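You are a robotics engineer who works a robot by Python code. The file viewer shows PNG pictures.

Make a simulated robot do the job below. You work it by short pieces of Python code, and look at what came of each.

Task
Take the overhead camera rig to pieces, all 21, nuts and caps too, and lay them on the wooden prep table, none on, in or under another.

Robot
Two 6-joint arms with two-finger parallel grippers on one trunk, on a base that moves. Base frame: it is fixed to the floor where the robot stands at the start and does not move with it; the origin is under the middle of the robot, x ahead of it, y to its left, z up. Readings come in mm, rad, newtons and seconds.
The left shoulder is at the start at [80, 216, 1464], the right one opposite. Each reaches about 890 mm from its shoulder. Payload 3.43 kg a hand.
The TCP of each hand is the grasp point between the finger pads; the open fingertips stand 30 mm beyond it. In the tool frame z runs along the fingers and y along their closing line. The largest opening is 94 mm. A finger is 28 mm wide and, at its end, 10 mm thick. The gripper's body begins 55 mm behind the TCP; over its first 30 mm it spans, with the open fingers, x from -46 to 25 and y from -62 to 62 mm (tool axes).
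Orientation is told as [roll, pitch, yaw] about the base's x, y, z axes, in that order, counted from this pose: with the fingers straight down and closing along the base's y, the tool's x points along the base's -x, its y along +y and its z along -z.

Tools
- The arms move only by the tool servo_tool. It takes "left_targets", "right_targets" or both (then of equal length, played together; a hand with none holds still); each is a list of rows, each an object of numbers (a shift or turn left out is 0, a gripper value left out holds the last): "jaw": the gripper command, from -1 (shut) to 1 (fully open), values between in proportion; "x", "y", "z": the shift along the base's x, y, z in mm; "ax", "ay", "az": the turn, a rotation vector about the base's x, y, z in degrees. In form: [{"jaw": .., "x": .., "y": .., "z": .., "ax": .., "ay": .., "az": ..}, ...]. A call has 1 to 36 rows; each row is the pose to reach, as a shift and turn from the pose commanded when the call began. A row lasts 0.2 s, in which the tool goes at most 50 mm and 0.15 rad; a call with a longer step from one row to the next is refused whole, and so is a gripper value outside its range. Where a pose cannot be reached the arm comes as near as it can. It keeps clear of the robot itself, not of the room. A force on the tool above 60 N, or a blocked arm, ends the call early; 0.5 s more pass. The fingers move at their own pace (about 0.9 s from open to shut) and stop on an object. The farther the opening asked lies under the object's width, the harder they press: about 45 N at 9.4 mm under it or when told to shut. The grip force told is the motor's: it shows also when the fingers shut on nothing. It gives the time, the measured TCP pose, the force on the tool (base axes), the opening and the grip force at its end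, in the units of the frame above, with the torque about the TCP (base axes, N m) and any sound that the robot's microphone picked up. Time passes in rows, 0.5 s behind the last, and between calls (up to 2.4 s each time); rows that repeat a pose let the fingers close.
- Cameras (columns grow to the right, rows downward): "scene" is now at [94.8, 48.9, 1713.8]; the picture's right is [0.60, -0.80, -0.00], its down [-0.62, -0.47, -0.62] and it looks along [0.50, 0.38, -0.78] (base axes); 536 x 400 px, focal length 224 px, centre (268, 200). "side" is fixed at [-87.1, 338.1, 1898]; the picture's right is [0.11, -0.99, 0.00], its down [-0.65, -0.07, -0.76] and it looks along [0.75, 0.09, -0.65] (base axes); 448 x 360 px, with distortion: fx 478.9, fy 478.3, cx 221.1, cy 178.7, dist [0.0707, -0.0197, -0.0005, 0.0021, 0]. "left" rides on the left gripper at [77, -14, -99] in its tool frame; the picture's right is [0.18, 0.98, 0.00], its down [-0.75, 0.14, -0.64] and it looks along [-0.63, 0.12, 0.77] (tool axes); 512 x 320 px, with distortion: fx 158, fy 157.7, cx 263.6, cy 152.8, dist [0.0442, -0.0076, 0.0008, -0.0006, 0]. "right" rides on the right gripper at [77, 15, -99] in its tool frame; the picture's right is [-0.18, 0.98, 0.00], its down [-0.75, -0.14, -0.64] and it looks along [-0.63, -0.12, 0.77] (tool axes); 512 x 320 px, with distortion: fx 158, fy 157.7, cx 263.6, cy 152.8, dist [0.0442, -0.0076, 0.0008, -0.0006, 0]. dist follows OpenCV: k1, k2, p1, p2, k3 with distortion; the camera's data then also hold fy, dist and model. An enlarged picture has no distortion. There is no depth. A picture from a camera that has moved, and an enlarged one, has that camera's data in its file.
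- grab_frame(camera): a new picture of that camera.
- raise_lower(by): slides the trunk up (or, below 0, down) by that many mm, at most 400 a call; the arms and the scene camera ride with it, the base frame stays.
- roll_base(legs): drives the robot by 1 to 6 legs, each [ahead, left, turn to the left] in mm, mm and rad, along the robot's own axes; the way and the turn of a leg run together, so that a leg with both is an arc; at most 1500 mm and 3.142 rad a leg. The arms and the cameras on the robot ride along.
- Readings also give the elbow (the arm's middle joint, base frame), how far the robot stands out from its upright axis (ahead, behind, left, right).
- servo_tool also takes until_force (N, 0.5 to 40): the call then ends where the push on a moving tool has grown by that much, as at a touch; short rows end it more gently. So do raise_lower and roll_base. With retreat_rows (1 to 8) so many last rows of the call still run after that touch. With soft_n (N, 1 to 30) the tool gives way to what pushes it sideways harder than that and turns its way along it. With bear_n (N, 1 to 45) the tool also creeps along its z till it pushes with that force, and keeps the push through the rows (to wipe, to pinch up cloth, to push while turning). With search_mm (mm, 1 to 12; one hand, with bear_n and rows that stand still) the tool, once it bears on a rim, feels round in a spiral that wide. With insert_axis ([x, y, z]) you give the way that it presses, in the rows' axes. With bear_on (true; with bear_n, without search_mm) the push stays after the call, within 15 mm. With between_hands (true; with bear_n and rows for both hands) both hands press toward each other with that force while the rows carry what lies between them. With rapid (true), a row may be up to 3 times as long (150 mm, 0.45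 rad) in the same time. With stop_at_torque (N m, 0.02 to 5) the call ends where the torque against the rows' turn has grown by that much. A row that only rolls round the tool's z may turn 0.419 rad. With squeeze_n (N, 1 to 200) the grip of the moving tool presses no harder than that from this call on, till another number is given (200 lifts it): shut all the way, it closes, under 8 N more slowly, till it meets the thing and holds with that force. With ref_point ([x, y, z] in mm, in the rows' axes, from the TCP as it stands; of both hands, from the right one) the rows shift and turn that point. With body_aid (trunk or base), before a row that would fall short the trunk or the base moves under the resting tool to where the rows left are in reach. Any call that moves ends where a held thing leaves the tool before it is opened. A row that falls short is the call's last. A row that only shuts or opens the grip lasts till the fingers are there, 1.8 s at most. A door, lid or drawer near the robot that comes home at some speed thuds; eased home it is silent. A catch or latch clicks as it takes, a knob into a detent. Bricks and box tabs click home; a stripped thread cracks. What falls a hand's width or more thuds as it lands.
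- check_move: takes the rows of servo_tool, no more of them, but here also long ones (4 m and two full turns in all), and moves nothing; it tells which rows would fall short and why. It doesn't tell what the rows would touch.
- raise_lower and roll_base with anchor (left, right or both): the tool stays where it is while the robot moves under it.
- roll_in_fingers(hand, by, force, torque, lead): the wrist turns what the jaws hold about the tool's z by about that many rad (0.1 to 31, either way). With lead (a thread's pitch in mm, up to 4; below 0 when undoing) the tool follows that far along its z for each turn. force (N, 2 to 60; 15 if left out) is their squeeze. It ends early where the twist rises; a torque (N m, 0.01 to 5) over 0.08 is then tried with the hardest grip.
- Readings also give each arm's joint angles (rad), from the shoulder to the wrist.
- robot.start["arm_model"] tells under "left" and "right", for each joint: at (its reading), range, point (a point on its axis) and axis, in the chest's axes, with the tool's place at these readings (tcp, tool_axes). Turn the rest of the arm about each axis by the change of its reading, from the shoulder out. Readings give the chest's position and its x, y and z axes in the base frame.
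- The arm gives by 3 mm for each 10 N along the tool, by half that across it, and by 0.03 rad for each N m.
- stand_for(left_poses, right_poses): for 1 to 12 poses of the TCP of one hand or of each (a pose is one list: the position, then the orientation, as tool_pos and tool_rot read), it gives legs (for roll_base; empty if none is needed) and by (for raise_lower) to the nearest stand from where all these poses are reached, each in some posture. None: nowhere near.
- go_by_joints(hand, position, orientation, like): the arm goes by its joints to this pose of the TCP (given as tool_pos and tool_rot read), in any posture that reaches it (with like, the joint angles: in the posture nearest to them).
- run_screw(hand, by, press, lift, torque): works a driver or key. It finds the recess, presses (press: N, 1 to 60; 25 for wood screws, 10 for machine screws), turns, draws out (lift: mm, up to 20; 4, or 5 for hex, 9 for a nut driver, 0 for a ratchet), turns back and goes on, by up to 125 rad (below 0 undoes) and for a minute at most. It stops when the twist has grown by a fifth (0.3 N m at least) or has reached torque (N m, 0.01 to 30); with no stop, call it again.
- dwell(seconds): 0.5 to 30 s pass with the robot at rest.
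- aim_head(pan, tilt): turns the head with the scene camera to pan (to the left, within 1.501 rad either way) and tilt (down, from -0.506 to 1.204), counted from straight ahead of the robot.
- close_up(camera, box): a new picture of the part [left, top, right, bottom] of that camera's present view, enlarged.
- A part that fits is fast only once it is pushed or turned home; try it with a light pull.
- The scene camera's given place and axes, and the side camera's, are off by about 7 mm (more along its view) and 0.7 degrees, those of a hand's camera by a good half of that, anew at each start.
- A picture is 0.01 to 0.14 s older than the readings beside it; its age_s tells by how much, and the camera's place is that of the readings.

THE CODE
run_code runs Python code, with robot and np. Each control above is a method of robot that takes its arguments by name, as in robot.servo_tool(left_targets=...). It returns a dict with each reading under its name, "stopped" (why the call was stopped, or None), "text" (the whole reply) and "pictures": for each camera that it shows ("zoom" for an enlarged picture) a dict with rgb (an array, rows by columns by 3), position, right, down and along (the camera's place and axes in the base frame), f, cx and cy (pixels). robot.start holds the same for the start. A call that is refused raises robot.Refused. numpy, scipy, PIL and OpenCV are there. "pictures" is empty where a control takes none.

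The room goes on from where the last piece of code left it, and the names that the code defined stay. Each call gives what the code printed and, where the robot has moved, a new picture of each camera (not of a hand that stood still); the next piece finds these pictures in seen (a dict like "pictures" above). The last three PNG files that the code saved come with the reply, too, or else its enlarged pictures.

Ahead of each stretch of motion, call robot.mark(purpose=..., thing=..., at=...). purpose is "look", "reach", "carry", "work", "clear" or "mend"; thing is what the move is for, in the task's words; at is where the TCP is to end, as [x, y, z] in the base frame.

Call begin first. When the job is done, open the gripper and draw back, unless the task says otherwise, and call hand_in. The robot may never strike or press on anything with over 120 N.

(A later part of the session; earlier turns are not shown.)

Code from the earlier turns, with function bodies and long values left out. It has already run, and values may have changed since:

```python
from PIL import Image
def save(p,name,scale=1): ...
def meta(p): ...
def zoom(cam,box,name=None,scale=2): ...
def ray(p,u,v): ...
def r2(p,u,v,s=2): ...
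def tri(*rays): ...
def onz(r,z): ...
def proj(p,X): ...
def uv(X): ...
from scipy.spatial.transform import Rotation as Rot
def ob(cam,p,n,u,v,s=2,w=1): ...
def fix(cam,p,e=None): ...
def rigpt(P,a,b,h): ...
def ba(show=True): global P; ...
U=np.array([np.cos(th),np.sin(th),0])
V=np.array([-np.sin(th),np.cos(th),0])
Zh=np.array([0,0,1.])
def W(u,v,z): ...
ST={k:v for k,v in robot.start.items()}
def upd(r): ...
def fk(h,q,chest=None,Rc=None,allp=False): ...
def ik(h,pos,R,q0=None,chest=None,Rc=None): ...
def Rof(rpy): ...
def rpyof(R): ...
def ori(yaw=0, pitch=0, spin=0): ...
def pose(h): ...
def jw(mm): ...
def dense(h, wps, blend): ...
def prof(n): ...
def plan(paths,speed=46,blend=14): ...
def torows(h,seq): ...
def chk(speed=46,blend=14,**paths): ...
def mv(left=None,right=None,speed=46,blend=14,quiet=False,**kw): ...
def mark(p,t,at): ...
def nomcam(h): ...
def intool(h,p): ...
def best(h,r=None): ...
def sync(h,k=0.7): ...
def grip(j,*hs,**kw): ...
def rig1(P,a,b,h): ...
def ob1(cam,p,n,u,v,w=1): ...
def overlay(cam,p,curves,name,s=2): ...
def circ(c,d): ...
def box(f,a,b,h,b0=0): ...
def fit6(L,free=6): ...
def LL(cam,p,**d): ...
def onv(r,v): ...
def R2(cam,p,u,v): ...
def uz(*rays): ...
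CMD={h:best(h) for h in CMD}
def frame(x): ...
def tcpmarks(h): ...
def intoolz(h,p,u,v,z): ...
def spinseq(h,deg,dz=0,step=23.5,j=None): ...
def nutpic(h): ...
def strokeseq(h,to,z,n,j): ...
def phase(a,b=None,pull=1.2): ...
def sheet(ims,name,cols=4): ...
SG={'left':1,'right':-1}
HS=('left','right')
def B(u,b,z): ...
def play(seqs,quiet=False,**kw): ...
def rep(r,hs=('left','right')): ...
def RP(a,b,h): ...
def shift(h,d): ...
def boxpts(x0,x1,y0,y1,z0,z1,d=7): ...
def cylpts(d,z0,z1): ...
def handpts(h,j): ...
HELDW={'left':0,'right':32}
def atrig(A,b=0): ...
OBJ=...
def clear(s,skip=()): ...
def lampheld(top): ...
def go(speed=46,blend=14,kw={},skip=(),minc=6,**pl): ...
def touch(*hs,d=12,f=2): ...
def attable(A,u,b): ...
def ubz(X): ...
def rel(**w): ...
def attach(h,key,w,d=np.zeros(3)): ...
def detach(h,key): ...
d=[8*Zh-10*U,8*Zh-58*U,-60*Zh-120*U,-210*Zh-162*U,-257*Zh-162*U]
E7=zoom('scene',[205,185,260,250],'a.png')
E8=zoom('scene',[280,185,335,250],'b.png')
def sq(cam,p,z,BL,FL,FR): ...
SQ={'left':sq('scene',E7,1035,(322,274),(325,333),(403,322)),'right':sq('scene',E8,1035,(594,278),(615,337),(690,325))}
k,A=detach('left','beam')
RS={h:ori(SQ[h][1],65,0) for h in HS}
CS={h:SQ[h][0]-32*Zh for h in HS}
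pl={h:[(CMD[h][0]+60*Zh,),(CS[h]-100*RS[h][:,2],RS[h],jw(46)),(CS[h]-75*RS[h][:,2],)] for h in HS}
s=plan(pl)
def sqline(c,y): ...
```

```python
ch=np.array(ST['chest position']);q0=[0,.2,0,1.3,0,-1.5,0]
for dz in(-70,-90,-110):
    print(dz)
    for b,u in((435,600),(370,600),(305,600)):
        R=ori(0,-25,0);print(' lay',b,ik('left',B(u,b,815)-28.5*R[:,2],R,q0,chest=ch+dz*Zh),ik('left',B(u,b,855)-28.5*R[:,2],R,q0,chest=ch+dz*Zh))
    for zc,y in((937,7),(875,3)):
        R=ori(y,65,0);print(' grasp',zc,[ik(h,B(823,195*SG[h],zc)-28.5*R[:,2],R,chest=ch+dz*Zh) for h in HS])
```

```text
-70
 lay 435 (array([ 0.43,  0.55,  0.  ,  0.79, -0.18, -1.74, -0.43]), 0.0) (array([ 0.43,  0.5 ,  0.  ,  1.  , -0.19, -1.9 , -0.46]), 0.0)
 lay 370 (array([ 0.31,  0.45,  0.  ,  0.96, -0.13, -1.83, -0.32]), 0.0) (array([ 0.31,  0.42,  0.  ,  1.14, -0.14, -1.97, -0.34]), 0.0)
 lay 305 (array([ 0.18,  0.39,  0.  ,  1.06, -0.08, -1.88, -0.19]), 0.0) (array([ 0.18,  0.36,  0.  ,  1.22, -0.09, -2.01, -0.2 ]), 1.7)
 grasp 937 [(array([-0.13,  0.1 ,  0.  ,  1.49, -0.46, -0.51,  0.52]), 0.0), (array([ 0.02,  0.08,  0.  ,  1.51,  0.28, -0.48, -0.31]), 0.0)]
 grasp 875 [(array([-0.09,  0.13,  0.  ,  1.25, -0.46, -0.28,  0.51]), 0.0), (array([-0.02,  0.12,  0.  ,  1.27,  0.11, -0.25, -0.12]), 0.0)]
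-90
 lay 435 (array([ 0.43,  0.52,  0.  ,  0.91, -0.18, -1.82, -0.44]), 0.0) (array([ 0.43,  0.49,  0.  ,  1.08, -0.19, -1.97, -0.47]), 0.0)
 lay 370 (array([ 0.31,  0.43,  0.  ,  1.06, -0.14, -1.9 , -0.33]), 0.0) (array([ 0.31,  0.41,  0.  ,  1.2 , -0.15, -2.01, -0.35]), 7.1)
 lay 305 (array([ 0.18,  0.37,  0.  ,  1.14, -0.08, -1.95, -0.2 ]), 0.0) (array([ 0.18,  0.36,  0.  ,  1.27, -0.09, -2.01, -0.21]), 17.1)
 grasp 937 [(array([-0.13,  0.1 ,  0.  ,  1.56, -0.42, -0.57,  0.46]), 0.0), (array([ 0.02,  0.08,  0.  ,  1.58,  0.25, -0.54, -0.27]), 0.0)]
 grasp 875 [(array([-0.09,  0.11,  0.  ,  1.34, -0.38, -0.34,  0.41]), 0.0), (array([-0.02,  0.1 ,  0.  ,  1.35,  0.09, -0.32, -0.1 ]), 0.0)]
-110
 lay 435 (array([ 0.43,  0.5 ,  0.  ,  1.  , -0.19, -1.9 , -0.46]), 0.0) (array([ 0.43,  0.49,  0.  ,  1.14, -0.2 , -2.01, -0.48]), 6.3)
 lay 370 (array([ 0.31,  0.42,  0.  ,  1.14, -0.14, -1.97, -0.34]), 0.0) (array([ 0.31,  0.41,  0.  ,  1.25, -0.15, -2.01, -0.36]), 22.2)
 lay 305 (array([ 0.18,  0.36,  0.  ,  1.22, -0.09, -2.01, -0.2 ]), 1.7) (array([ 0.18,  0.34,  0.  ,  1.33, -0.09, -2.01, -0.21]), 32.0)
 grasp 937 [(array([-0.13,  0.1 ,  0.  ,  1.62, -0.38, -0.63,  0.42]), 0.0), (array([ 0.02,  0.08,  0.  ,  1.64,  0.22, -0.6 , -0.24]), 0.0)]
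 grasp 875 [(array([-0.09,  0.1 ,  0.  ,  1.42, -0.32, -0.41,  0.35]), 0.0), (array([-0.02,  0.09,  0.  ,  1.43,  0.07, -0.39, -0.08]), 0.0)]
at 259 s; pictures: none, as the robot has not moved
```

```python
K={'left':'L','right':'R'}
def takeseg(h,h0,lift,y):
    b=195*SG[h];OBJ['post'+K[h]]=atrig(np.vstack([boxpts(-12,12,-12,12,14,h0+20),boxpts(-29,29,-22,22,14,26)]),b)
    OBJ['tmp']=atrig(boxpts(-12,12,-12,12,h0,h0+90)@Rot.from_euler('z',y,degrees=True).as_matrix().T,b);attach(h,'tmp',24,lift*Zh)
for h in HS: takeseg(h,162,28,SQ[h][1])
RY=ori(0,-25,0)
def layT(h,b): return B(600,b*SG[h],802.3+12.2)-28.5*RY[:,2]
mark('carry','top post tubes',layT('left',305))
r=go(minc=4,**{h:[(CMD[h][0]+14*Zh-14*U,),(CMD[h][0]+14*Zh-60*U+20*SG[h]*V,ori(8,58,0)),(layT(h,305)+75*Zh,RY)] for h in HS})
r=upd(robot.raise_lower(by=-70));rep(r)
for h in HS: CMD[h]=(CMD[h][0]-70*Zh,CMD[h][1])
r=touch(*HS)
E9=zoom('scene',[205,185,260,250],'a.png');E10=zoom('scene',[280,185,335,250],'b.png')
z1=zoom('left',[160,40,370,190]);z2=zoom('right',[160,40,370,190]);Image.fromarray(np.hstack([z1['rgb'],z2['rgb']])).save('c.png')
```

```text
clearances 14 {'left': (16, 0, 'postL'), 'left table': (73, 13), 'right': (16, 0, 'postR'), 'right table': (73, 13), 'hands': (261, 0)}
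t 262.4 stopped: - | chest z 1494.0
  left ubz [612.6 305.7 915.7] F [0.2, -0.5, -0.6] T [-0.01, -0.01, -0.01] w 24.1 g 30.1 q [0.18, 0.4, 0.0, 1.06, -0.09, -1.89, -0.21]
  right ubz [614.6 -305.4 917.3] F [-0.1, 0.7, 0.0] T [0.01, 0.01, 0.02] w 24.1 g 29.6 q [0.2, 0.39, 0.0, 1.08, -0.08, -1.9, -0.2]
t 263.8 stopped: - | chest z 1423.0
  left ubz [612.6 305.5 845.5] F [0.4, -0.5, -0.7] T [-0.02, -0.02, -0.02] w 24.1 g 30.0 q [0.18, 0.4, 0.0, 1.06, -0.09, -1.89, -0.21]
  right ubz [611.4 -306.2 845.9] F [-0.4, -0.0, -1.1] T [-0.01, -0.03, 0.0] w 24.1 g 30.2 q [0.2, 0.38, 0.0, 1.09, -0.08, -1.9, -0.2]
t 265.4 stopped: stopped in row 6 (left hand): the force on the tool changed by as much as was asked; the commanded pose now lies on the row's line, as far along as th | chest z 1424.1
  left ubz [612.8 305.8 838.6] F [-0.0, -0.1, 0.6] T [0.03, -0.03, 0.01] w 24.1 g 30.0 q [0.18, 0.4, 0.0, 1.03, -0.09, -1.87, -0.2]
  right ubz [612.4 -304.6 840.7] F [-0.8, 0.2, -1.1] T [0.0, 0.0, 0.02] w 24.1 g 30.1 q [0.2, 0.39, 0.0, 1.06, -0.08, -1.88, -0.19]
at 265 s; pictures: scene, right, left, side, a.png, b.png, c.png
```

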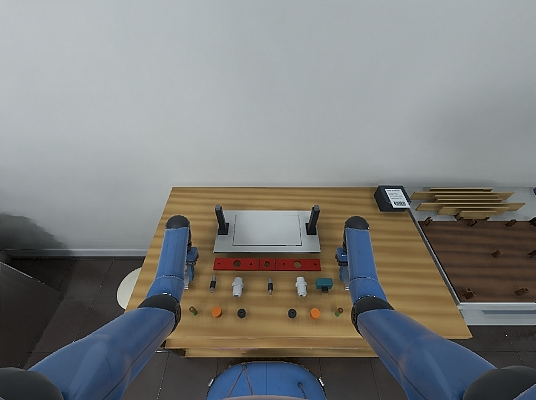

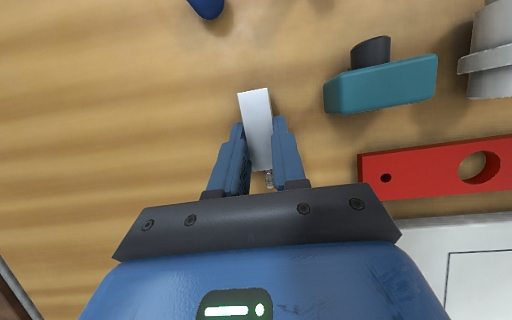

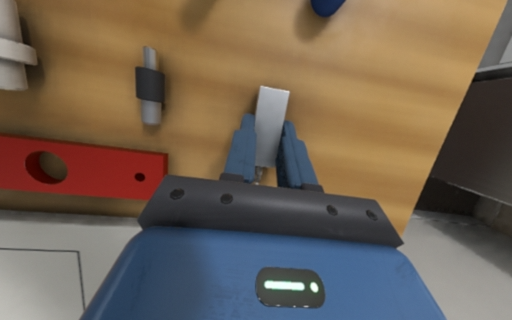

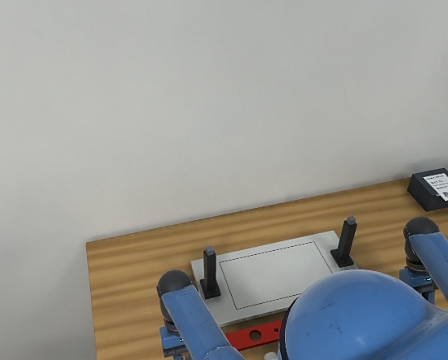

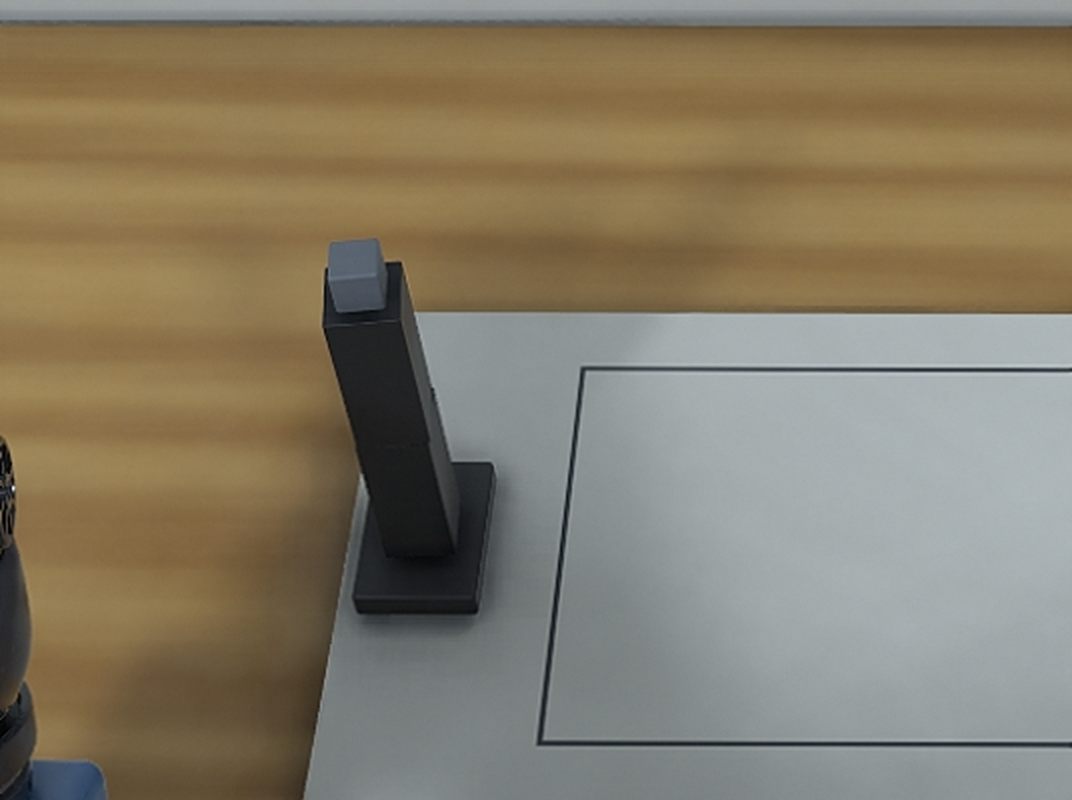

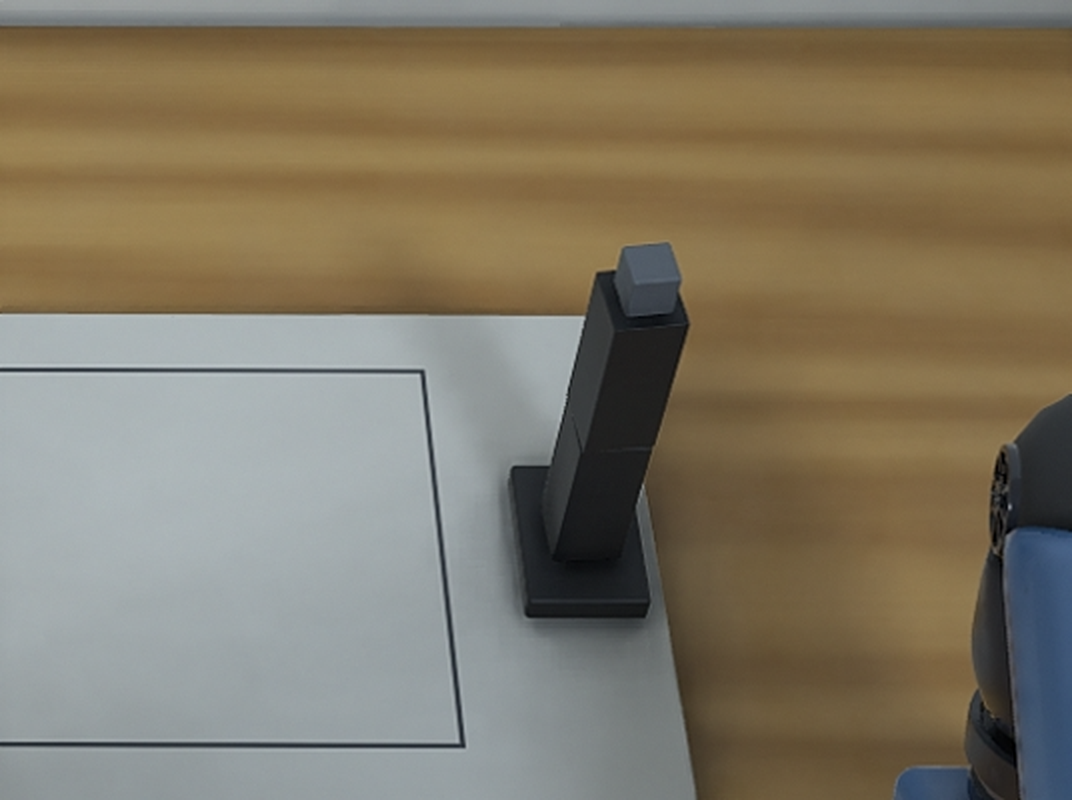

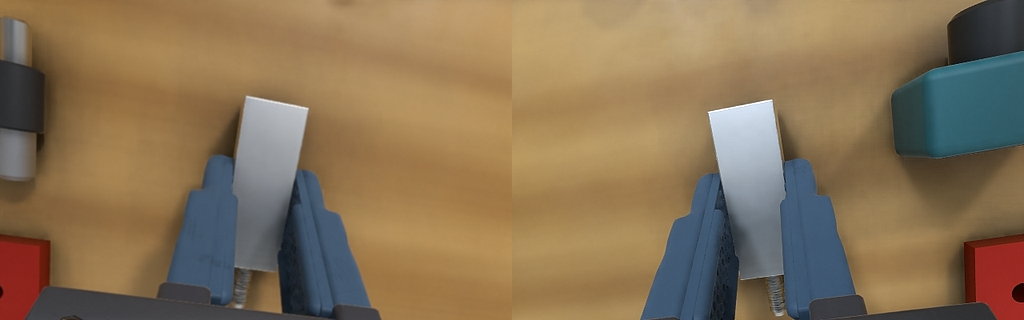

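```python
r=touch('right',d=5)
SQ={'left':sq('scene',E9,967,(325,268),(324,327),(402,321)),'right':sq('scene',E10,967,(597,273),(613,332),(690,324))}
def nextseg(name,dzc,prev):
    D=[detach(h,prev+K[h]) for h in HS]
    mark('clear',prev+' post tubes',CMD['left'][0]+40*Zh)
    rel(left=40,right=40)
    for h in HS: RS[h]=ori(SQ[h][1],65,0);CS[h]=SQ[h][0]-dzc*Zh
    mark('reach',name+' post tubes',CS['left']-28.5*RS['left'][:,2])
    r=go(**{h:[(CMD[h][0]+42*Zh,ori(0,-18,0)),(CS[h]-100*RS[h][:,2],RS[h],jw(46)),(CS[h]-70*RS[h][:,2],)] for h in HS})
    for k,A in D: OBJ[k]=A
    for h,n in(('left','a.png'),('right','b.png')):
        z=zoom(h,[160,40,370,190]);overlay(h,z,tcpmarks(h)+[sqline(*SQ[h]),sqline(SQ[h][0]-68*Zh,SQ[h][1])],n)
        e=CMD[h][0]-best(h)[0];print(h,uv(e));shift(h,.6*e)
def liftseg(name,b):
    r=go(speed=20,minc=None,**{h:[(CS[h]-28.5*RS[h][:,2],)] for h in HS})
    r=grip(-1,*HS,squeeze_n=35)
    assert all(22.5<r[h+'_gripper_width']<25.5 for h in HS)
    mark('carry',name+' post tubes',layT('left',b))
    r=mv(**{h:[(CMD[h][0]+28*Zh,)] for h in HS},speed=5,until_force=5)
    z1=zoom('left',[160,0,370,190]);z2=zoom('right',[160,0,370,190]);Image.fromarray(np.hstack([z1['rgb'],z2['rgb']])).save('c.png')
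nextseg('middle',29,'top');liftseg('middle',370)
```

```text
t 266.6 stopped: stopped in row 4 (right hand): the force on the tool changed by as much as was asked; the commanded pose now lies on the row's line, as far along as t | chest z 1424.1
  right ubz [612.7 -304.9 839.6] F [-0.5, 0.1, -1.4] T [-0.01, 0.01, 0.0] w 24.1 g 29.7 q [0.2, 0.39, 0.0, 1.05, -0.08, -1.88, -0.19]
[822.1, 194.6, 967.0] 7.1 [24.3  3.5  0. ] [-2.6 24.7  0. ]
[822.9, -195.2, 967.0] 6.3 [24.2  2.1  0. ] [-3.4 25.2  0. ]
clearances 14 {'left': (22, 13, 'postL'), 'left table': (15, 0), 'right': (22, 13, 'postR'), 'right table': (16, 0), 'hands': (261, 12)}
t 270.7 stopped: - | chest z 1424.1
  left ubz [759.4 188.8 966.2] F [0.8, -0.4, 0.6] T [0.03, 0.0, 0.04] w 46.3 g 0.1 q [-0.15, -0.0, 0.0, 1.67, -0.44, -0.6, 0.48]
  right ubz [760.4 -203.6 966.8] F [0.4, 0.5, -0.3] T [-0.02, 0.0, 0.02] w 46.3 g 0.1 q [0.03, -0.02, 0.0, 1.69, 0.24, -0.56, -0.26]
left [ 0.1 -3.2  0.9]
right [-0.7  2.1  1.6]
t 272.1 stopped: - | chest z 1424.0
  left ubz [795.9 191.1 949.4] F [0.7, 0.4, -0.4] T [0.01, 0.02, 0.02] w 46.3 g 0.0 q [-0.13, 0.1, 0.0, 1.49, -0.46, -0.53, 0.5]
  right ubz [796.0 -196.4 949.4] F [0.5, 0.4, -0.3] T [0.0, -0.04, 0.01] w 46.3 g 0.1 q [0.01, 0.08, 0.0, 1.52, 0.24, -0.49, -0.26]
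t 274.2 stopped: - | chest z 1424.0
  left ubz [796.0 191.1 949.3] F [0.2, 0.3, 0.8] T [-0.02, 0.01, -0.03] w 24.3 g 30.5 q [-0.13, 0.1, 0.0, 1.5, -0.46, -0.53, 0.5]
  right ubz [796.3 -196.9 949.7] F [-0.4, -0.2, 0.1] T [-0.03, -0.03, 0.02] w 24.1 g 30.8 q [0.01, 0.08, 0.0, 1.52, 0.23, -0.49, -0.26]
  >> ['left_mean force: [-0.11, -0.02, 0.37]', 'right_mean force: [-0.05, -0.22, 0.0]']
t 276.2 stopped: - | chest z 1424.0
  left ubz [797.3 190.0 978.8] F [-0.3, 0.2, -0.8] T [-0.03, -0.01, 0.02] w 24.3 g 30.6 q [-0.13, 0.1, 0.0, 1.59, -0.4, -0.61, 0.43]
  right ubz [795.8 -197.7 979.3] F [-0.2, 0.3, 0.1] T [-0.02, 0.02, 0.01] w 24.1 g 30.0 q [0.01, 0.08, 0.0, 1.61, 0.2, -0.58, -0.22]
at 276 s; pictures: scene, right, left, side, a.png, b.png, c.png
```

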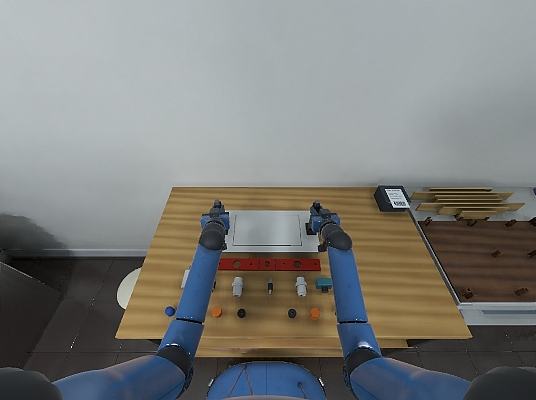

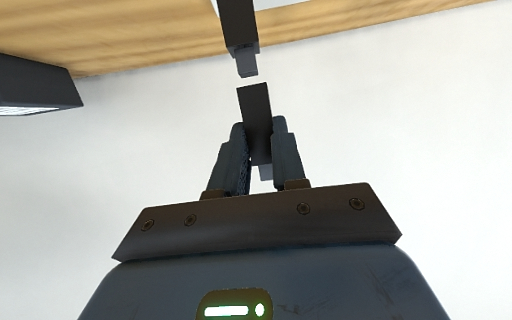

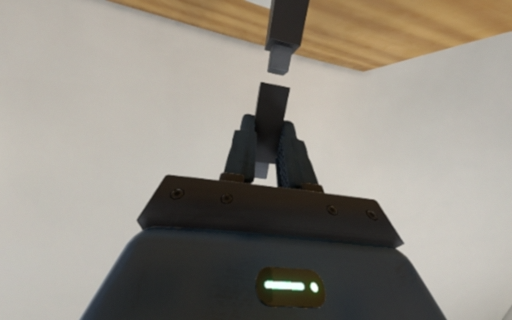

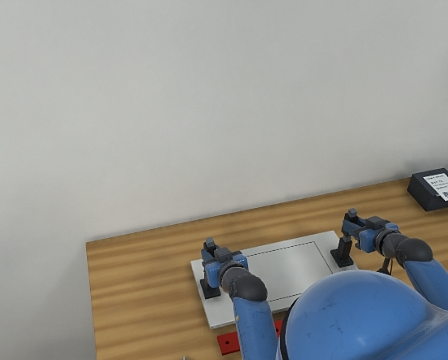

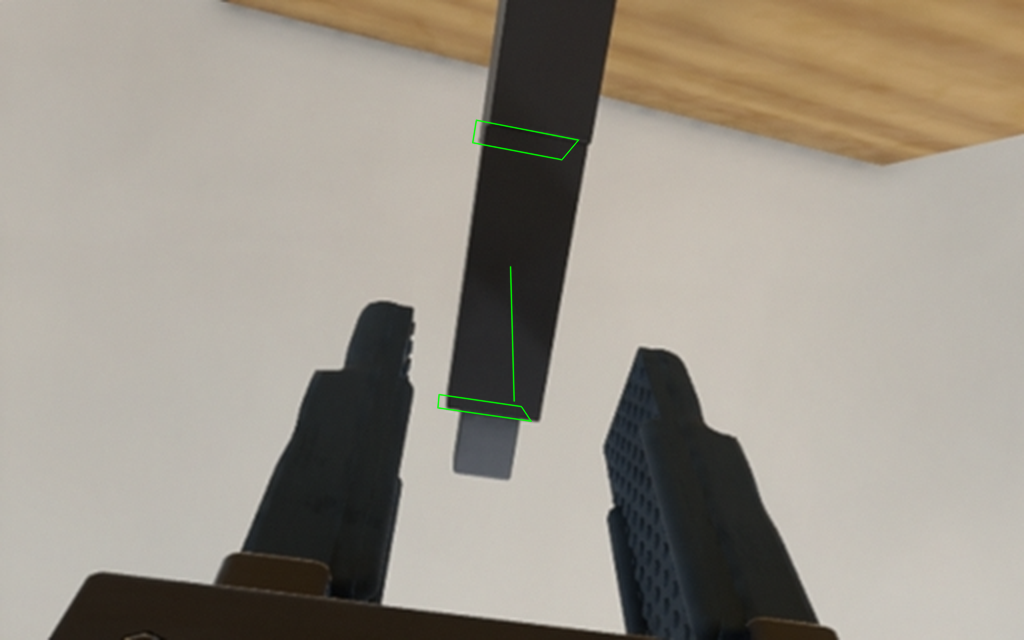

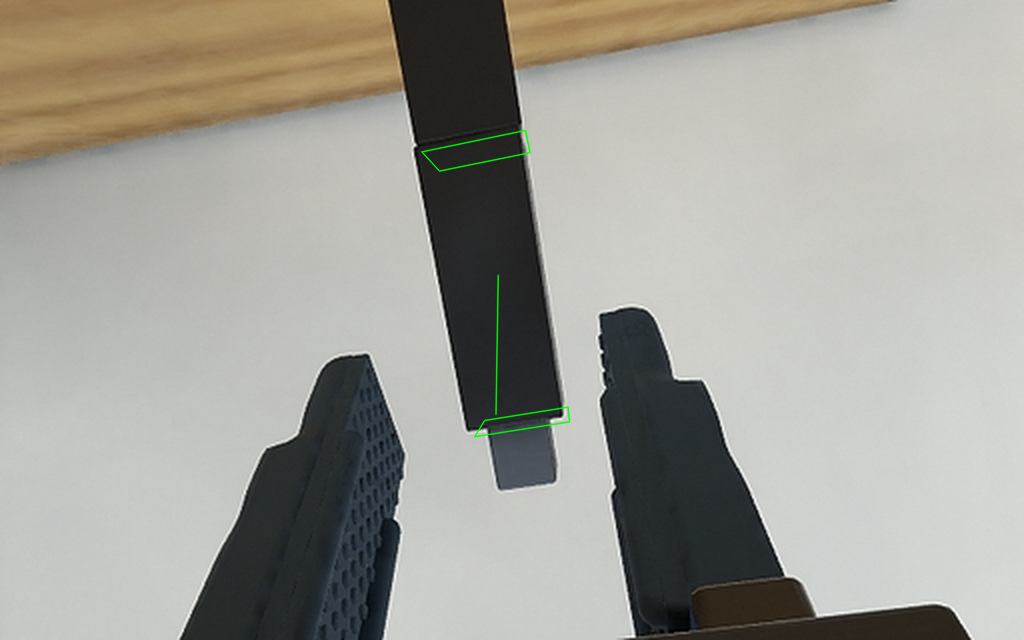

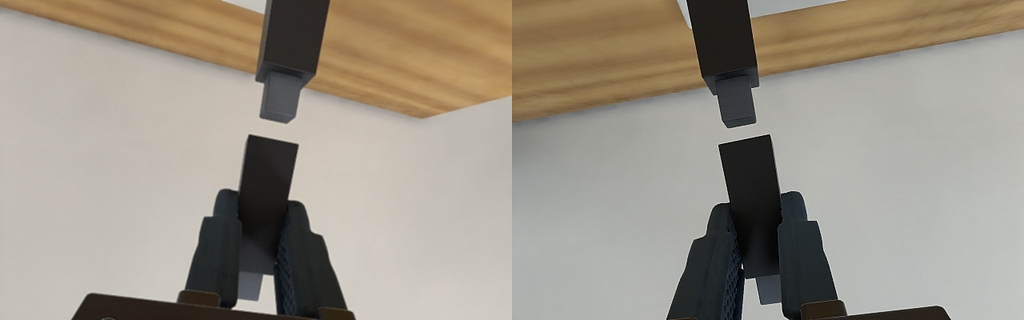

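```python
shift('left',1.5*V);shift('right',-1.2*V)
def layseg(b):
    r=go(minc=4,**{h:[(CMD[h][0]+14*Zh-14*U,),(CMD[h][0]+16*Zh-55*U+25*SG[h]*V,ori(4,56,0)),(layT(h,b)+48*Zh,ori(0,-21,0)),(layT(h,b)+4*Zh,RY)] for h in HS})
    r=touch(*HS)
    o='right' if 'left hand' in (r['stopped'] or '') else 'left'
    return r,o
for h in HS: takeseg(h,94,28,SQ[h][1])
r,o=layseg(370)
E11=zoom('scene',[205,195,260,250],'a.png');E12=zoom('scene',[280,195,335,250],'b.png')
z1=zoom('left',[160,40,370,190]);z2=zoom('right',[160,40,370,190]);Image.fromarray(np.hstack([z1['rgb'],z2['rgb']])).save('c.png')
```

```text
clearances 14 {'left': (16, 0, 'postL'), 'left table': (2, 13), 'right': (16, 0, 'postR'), 'right table': (2, 13), 'hands': (263, 0)}
t 279.5 stopped: - | chest z 1424.0
  left ubz [610.1 371.3 845.1] F [0.5, -0.4, -0.5] T [0.0, -0.04, -0.02] w 24.3 g 30.4 q [0.31, 0.45, 0.0, 0.97, -0.14, -1.84, -0.34]
  right ubz [611.9 -372.4 844.1] F [0.8, 0.5, -0.6] T [0.0, -0.01, 0.01] w 24.0 g 30.6 q [0.33, 0.45, 0.0, 0.98, -0.13, -1.85, -0.33]
t 281.0 stopped: stopped in row 5 (right hand): the force on the tool changed by as much as was asked; the commanded pose now lies on the row's line, as far along as t | chest z 1424.5
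  left ubz [611.1 370.1 840.6] F [0.8, 0.7, -0.9] T [0.03, -0.02, -0.01] w 24.3 g 30.2 q [0.31, 0.46, 0.0, 0.95, -0.14, -1.83, -0.33]
  right ubz [611.8 -370.9 840.8] F [0.8, 0.3, 0.2] T [-0.01, -0.03, 0.04] w 24.0 g 30.5 q [0.33, 0.45, 0.0, 0.96, -0.13, -1.83, -0.33]
at 281 s; pictures: scene, right, left, side, a.png, b.png, c.png
```

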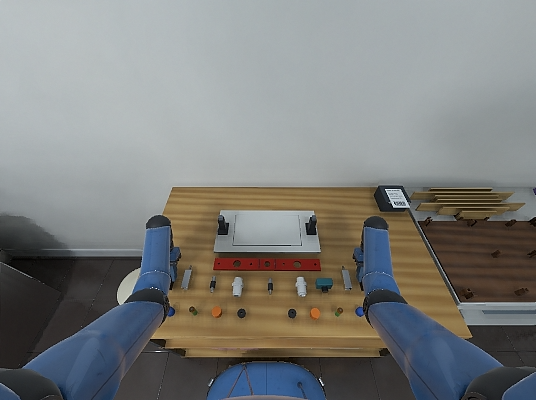

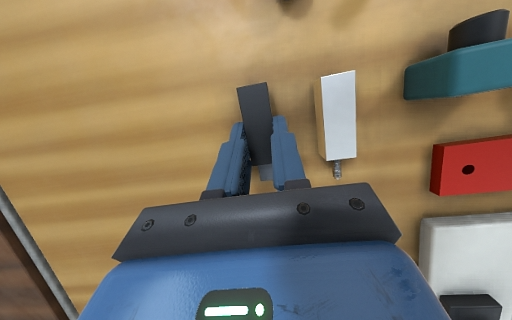

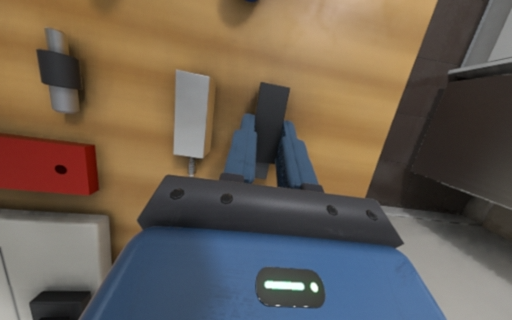

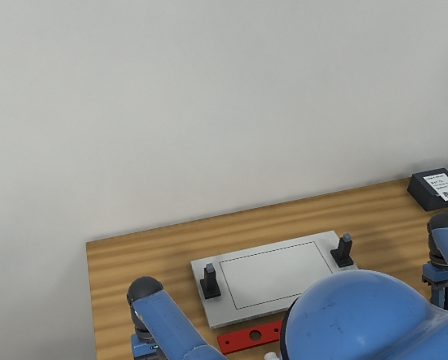

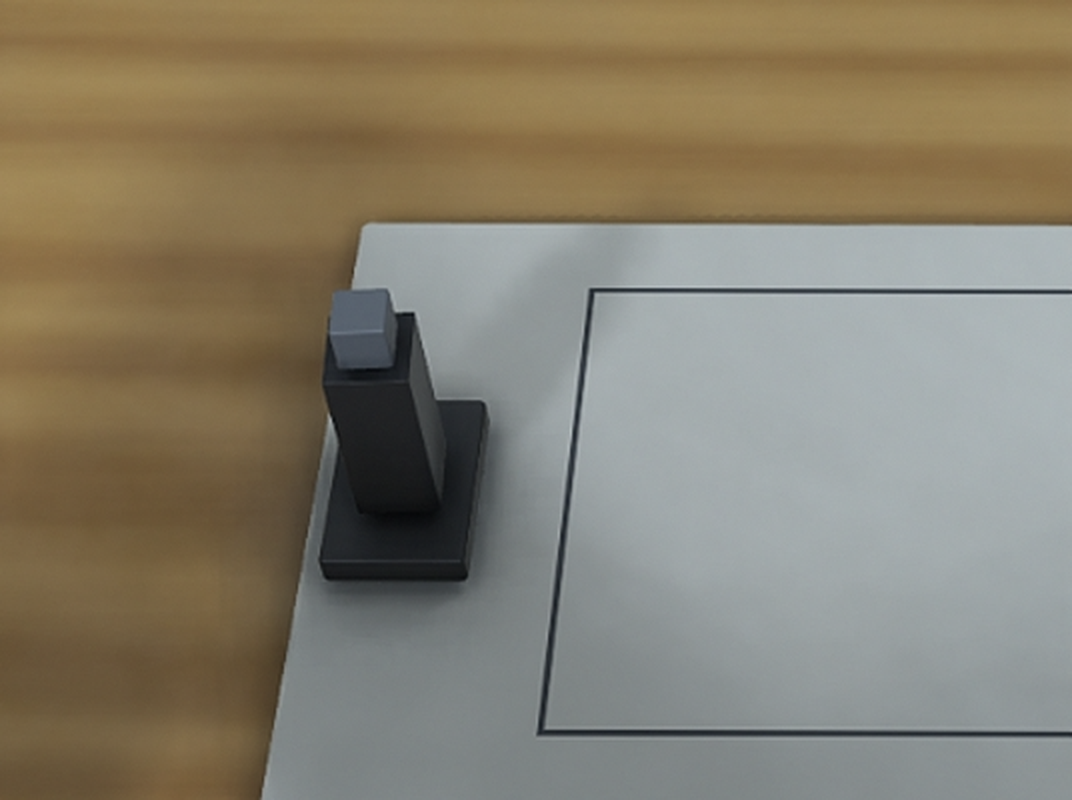

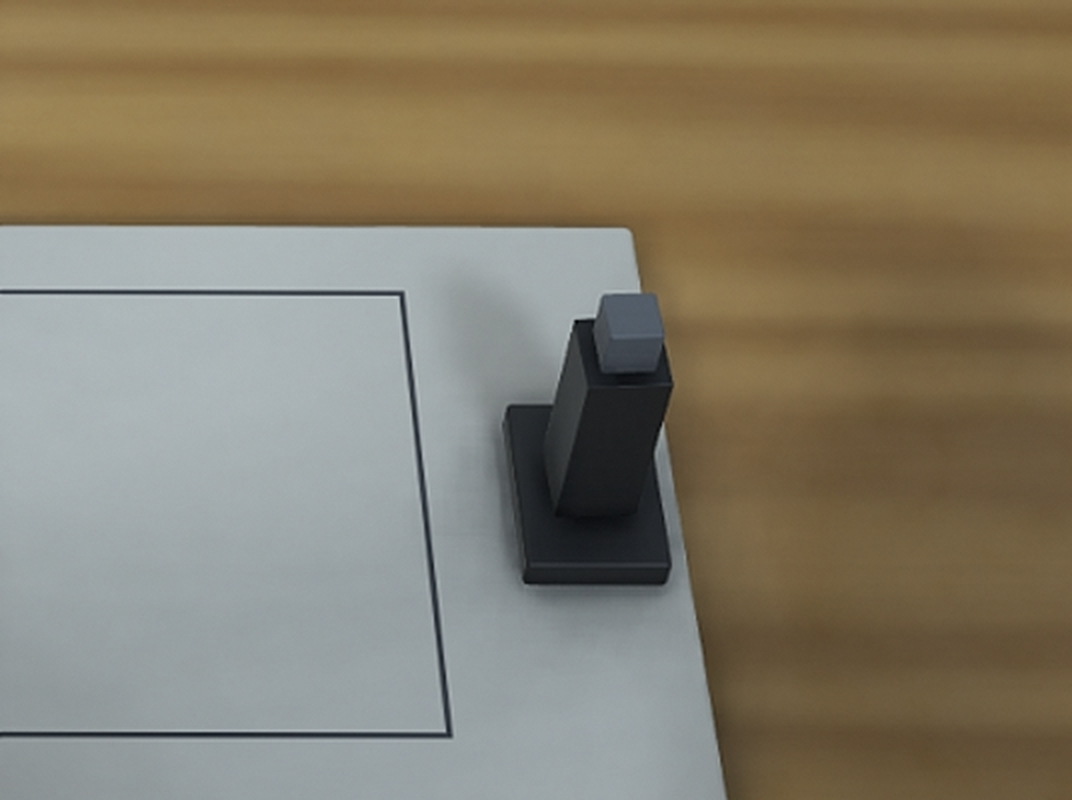

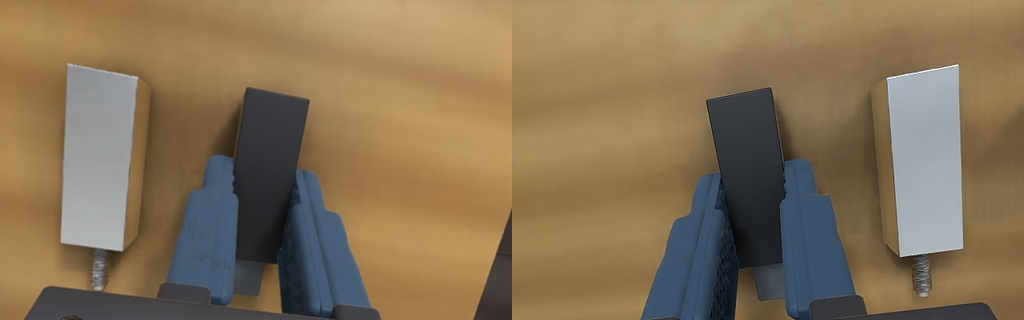

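```python
SQ={'left':sq('scene',E11,899,(328,315),(323,384),(410,381)),'right':sq('scene',E12,899,(574,321),(587,388),(673,384))}
for h in HS: SQ[h]=(SQ[h][0]+.7*SG[h]*V,SQ[h][1])
def nextseg(name,dzc,prev):
    D=[detach(h,prev+K[h]) for h in HS]
    mark('clear',prev+' post tubes',CMD['left'][0]+40*Zh)
    rel(left=40,right=40)
    for h in HS: RS[h]=ori(SQ[h][1],65,0);CS[h]=SQ[h][0]-dzc*Zh
    mark('reach',name+' post tubes',CS['left']-28.5*RS['left'][:,2])
    r=go(**{h:[(CMD[h][0]+50*Zh,ori(0,-18,0)),(CS[h]-100*RS[h][:,2],RS[h],jw(46)),(CS[h]-70*RS[h][:,2],)] for h in HS})
    for k,A in D: OBJ[k]=A
    for h,n in(('left','a.png'),('right','b.png')):
        z=zoom(h,[160,40,370,190]);overlay(h,z,tcpmarks(h)+[sqline(*SQ[h]),sqline(SQ[h][0]-68*Zh,SQ[h][1])],n)
        e=CMD[h][0]-best(h)[0];print(h,uv(e))
nextseg('lowest',22,'middle')
```

```text
[822.1, 195.0, 899.0] 4.1 [24.5  2.3  0. ] [-1.2 24.8  0. ]
[822.9, -195.2, 899.0] 2.8 [23.8  0.8  0. ] [-1.6 25.   0. ]
clearances 14 {'left': (21, 13, 'postL'), 'left table': (18, 0), 'right': (21, 0, 'topR'), 'right table': (17, 0), 'hands': (263, 13)}
t 285.7 stopped: - | chest z 1422.5
  left ubz [758.7 191.5 905.0] F [1.1, -0.0, -0.1] T [-0.01, 0.0, 0.0] w 46.3 g 0.1 q [-0.11, 0.01, 0.0, 1.46, -0.44, -0.39, 0.48]
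  right ubz [760.7 -198.1 906.0] F [-0.3, 1.1, -0.4] T [-0.01, -0.02, 0.0] w 46.3 g 0.0 q [-0.01, -0.0, 0.0, 1.48, 0.09, -0.35, -0.1]
left [-0.8 -0.4  0.8]
right [-0.1  1.   0.9]
at 286 s; pictures: scene, right, left, side, a.png, b.png
```

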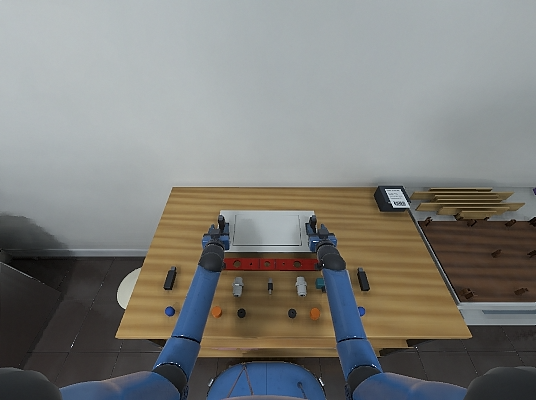

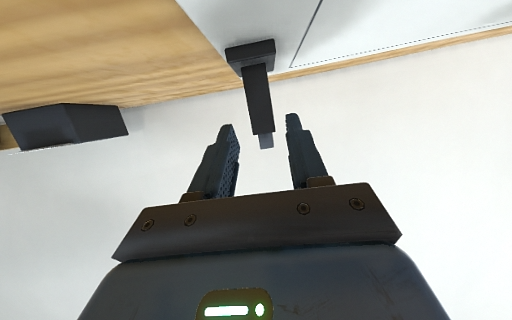

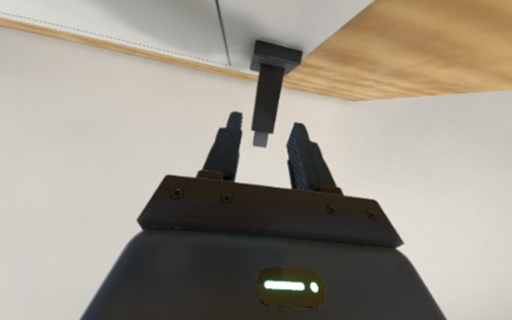

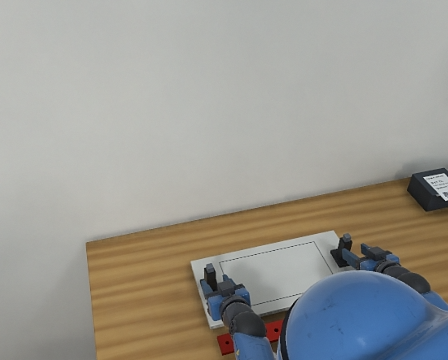

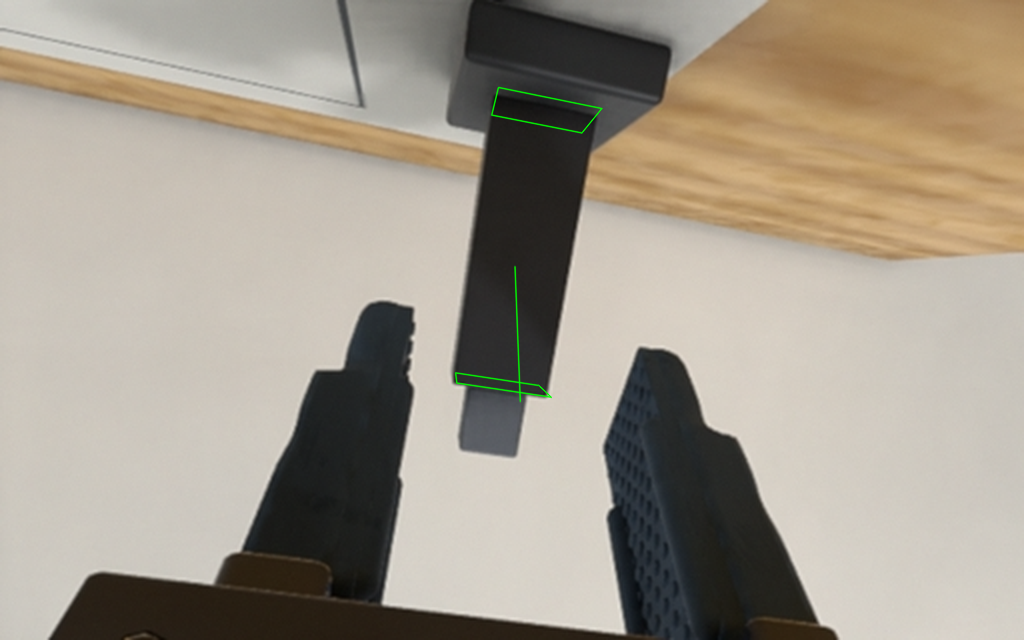

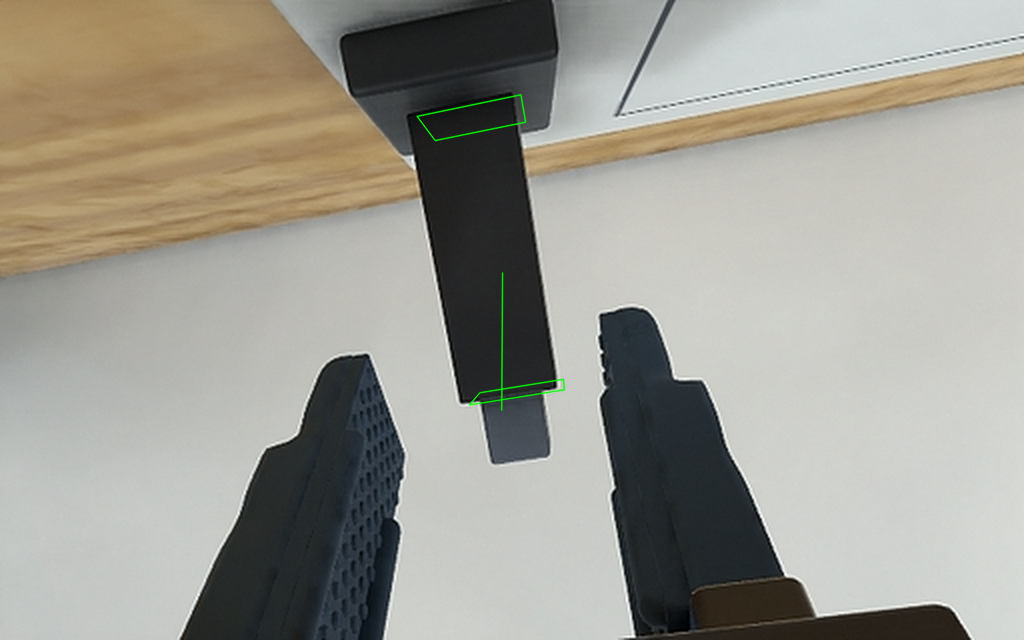

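```python
liftseg('lowest',435)
z=zoom('right',[190,0,320,110]);Image.fromarray((255*(z['rgb']/255.)**.6).astype(np.uint8)).resize((1024,640),Image.LANCZOS).save('a.png')
```

```text
t 287.6 stopped: - | chest z 1422.5
  left ubz [797.1 193.8 887.6] F [-0.4, 0.6, 0.0] T [0.03, 0.04, 0.03] w 46.3 g 0.1 q [-0.09, 0.13, 0.0, 1.26, -0.5, -0.31, 0.54]
  right ubz [797.3 -198.8 888.1] F [-0.6, 0.4, -0.5] T [0.01, -0.01, -0.02] w 46.3 g 0.1 q [-0.01, 0.12, 0.0, 1.27, 0.12, -0.27, -0.13]
t 289.4 stopped: - | chest z 1422.5
  left ubz [798.2 194.1 888.7] F [1.3, -4.2, 0.6] T [-0.14, -0.14, -0.14] w 24.1 g 31.2 q [-0.09, 0.13, 0.0, 1.26, -0.48, -0.3, 0.53]
  right ubz [796.8 -196.3 887.4] F [-0.5, 3.3, 1.7] T [0.12, 0.06, 0.05] w 23.9 g 30.9 q [-0.01, 0.12, 0.0, 1.28, 0.14, -0.27, -0.15]
  >> ['left_mean force: [0.7, -1.19, 0.13]', 'right_mean force: [-0.77, 1.34, 0.48]']
t 291.3 stopped: - | chest z 1423.7
  left ubz [797.4 194.0 915.2] F [-0.3, -0.4, -0.9] T [-0.06, -0.01, 0.01] w 24.0 g 30.9 q [-0.09, 0.11, 0.0, 1.38, -0.38, -0.39, 0.41]
  right ubz [797.1 -197.0 915.5] F [-0.7, -0.1, -1.1] T [-0.01, 0.04, -0.01] w 23.9 g 31.1 q [-0.01, 0.1, 0.0, 1.39, 0.09, -0.37, -0.1]
at 291 s; pictures: scene, right, left, side, c.png, a.png
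```

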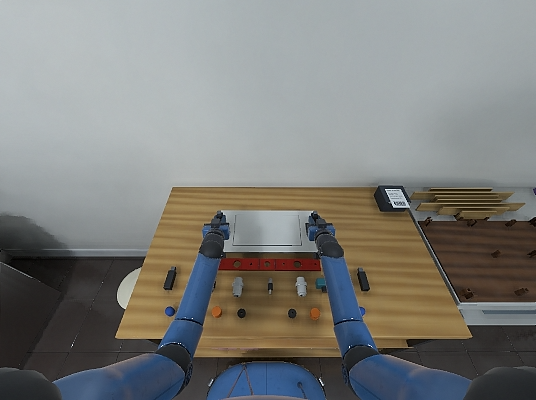

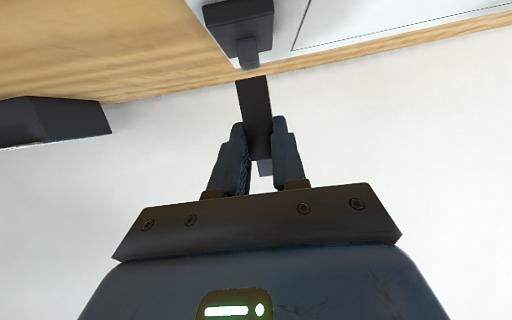

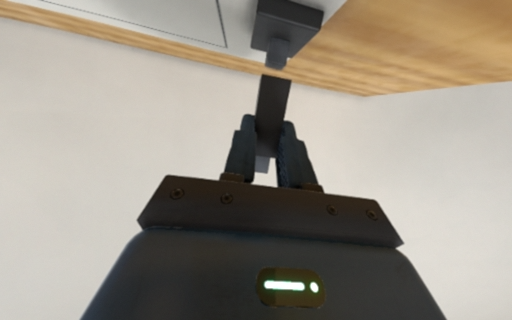

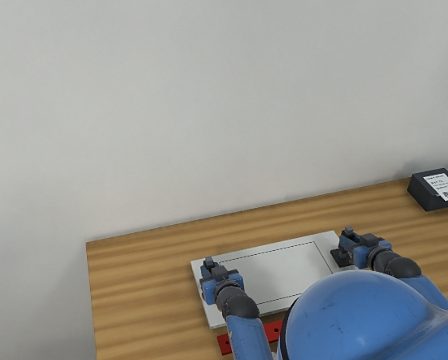

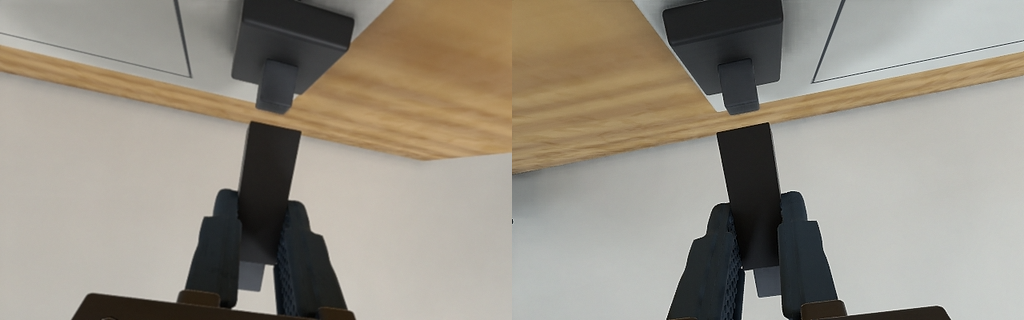

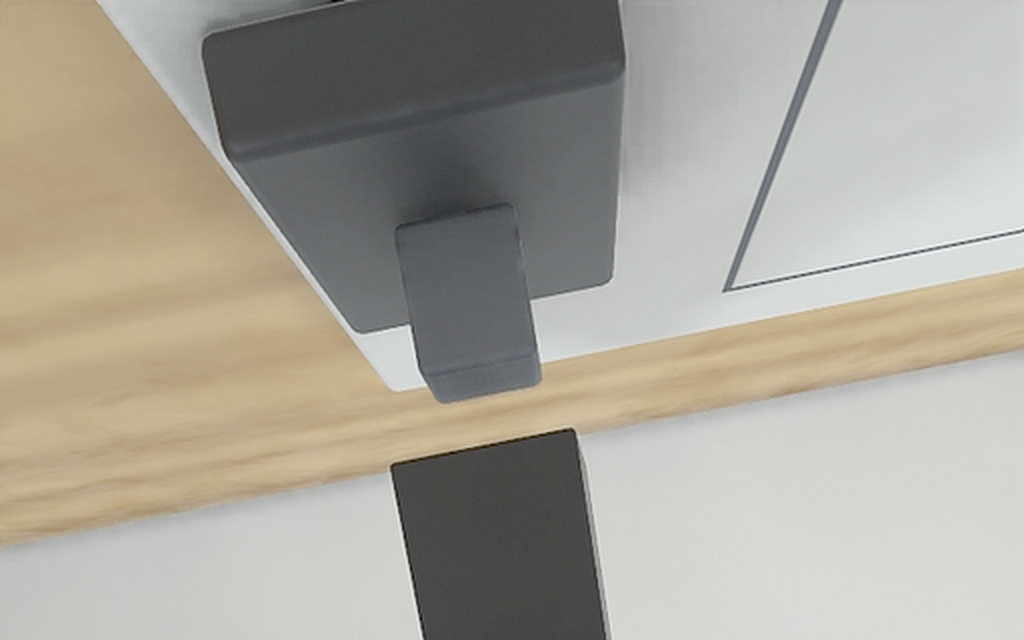

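```python
for h in HS: takeseg(h,26,28,SQ[h][1])
r,o=layseg(435)
z=zoom('scene',[205,195,331,285],'a.png');z=zoom('scene',[305,268,345,298],'b.png')
```

```text
clearances 14 {'left': (15, 8, 'middleL'), 'left table': (2, 13), 'right': (15, 8, 'middleR'), 'right table': (2, 13), 'hands': (268, 0)}
t 294.6 stopped: - | chest z 1423.7
  left ubz [613.2 435.6 843.4] F [0.7, -0.4, -1.6] T [0.01, 0.01, 0.02] w 24.0 g 30.5 q [0.43, 0.56, 0.0, 0.78, -0.18, -1.75, -0.44]
  right ubz [610.5 -435.8 842.4] F [-0.8, 1.1, -0.8] T [0.01, 0.02, 0.0] w 23.9 g 30.4 q [0.44, 0.54, 0.0, 0.82, -0.18, -1.76, -0.43]
t 296.0 stopped: stopped in row 5 (left hand): the force on the tool changed by as much as was asked; the commanded pose now lies on the row's line, as far along as th | chest z 1423.6
  left ubz [612.3 434.3 839.4] F [0.1, -0.2, -0.2] T [0.03, 0.01, 0.03] w 24.0 g 30.6 q [0.43, 0.56, 0.0, 0.76, -0.18, -1.73, -0.44]
  right ubz [612.4 -435.2 839.1] F [0.1, 0.6, 0.6] T [-0.04, -0.01, 0.01] w 23.9 g 30.6 q [0.44, 0.55, 0.0, 0.79, -0.18, -1.74, -0.43]
at 296 s; pictures: scene, right, left, side, a.png, b.png
```

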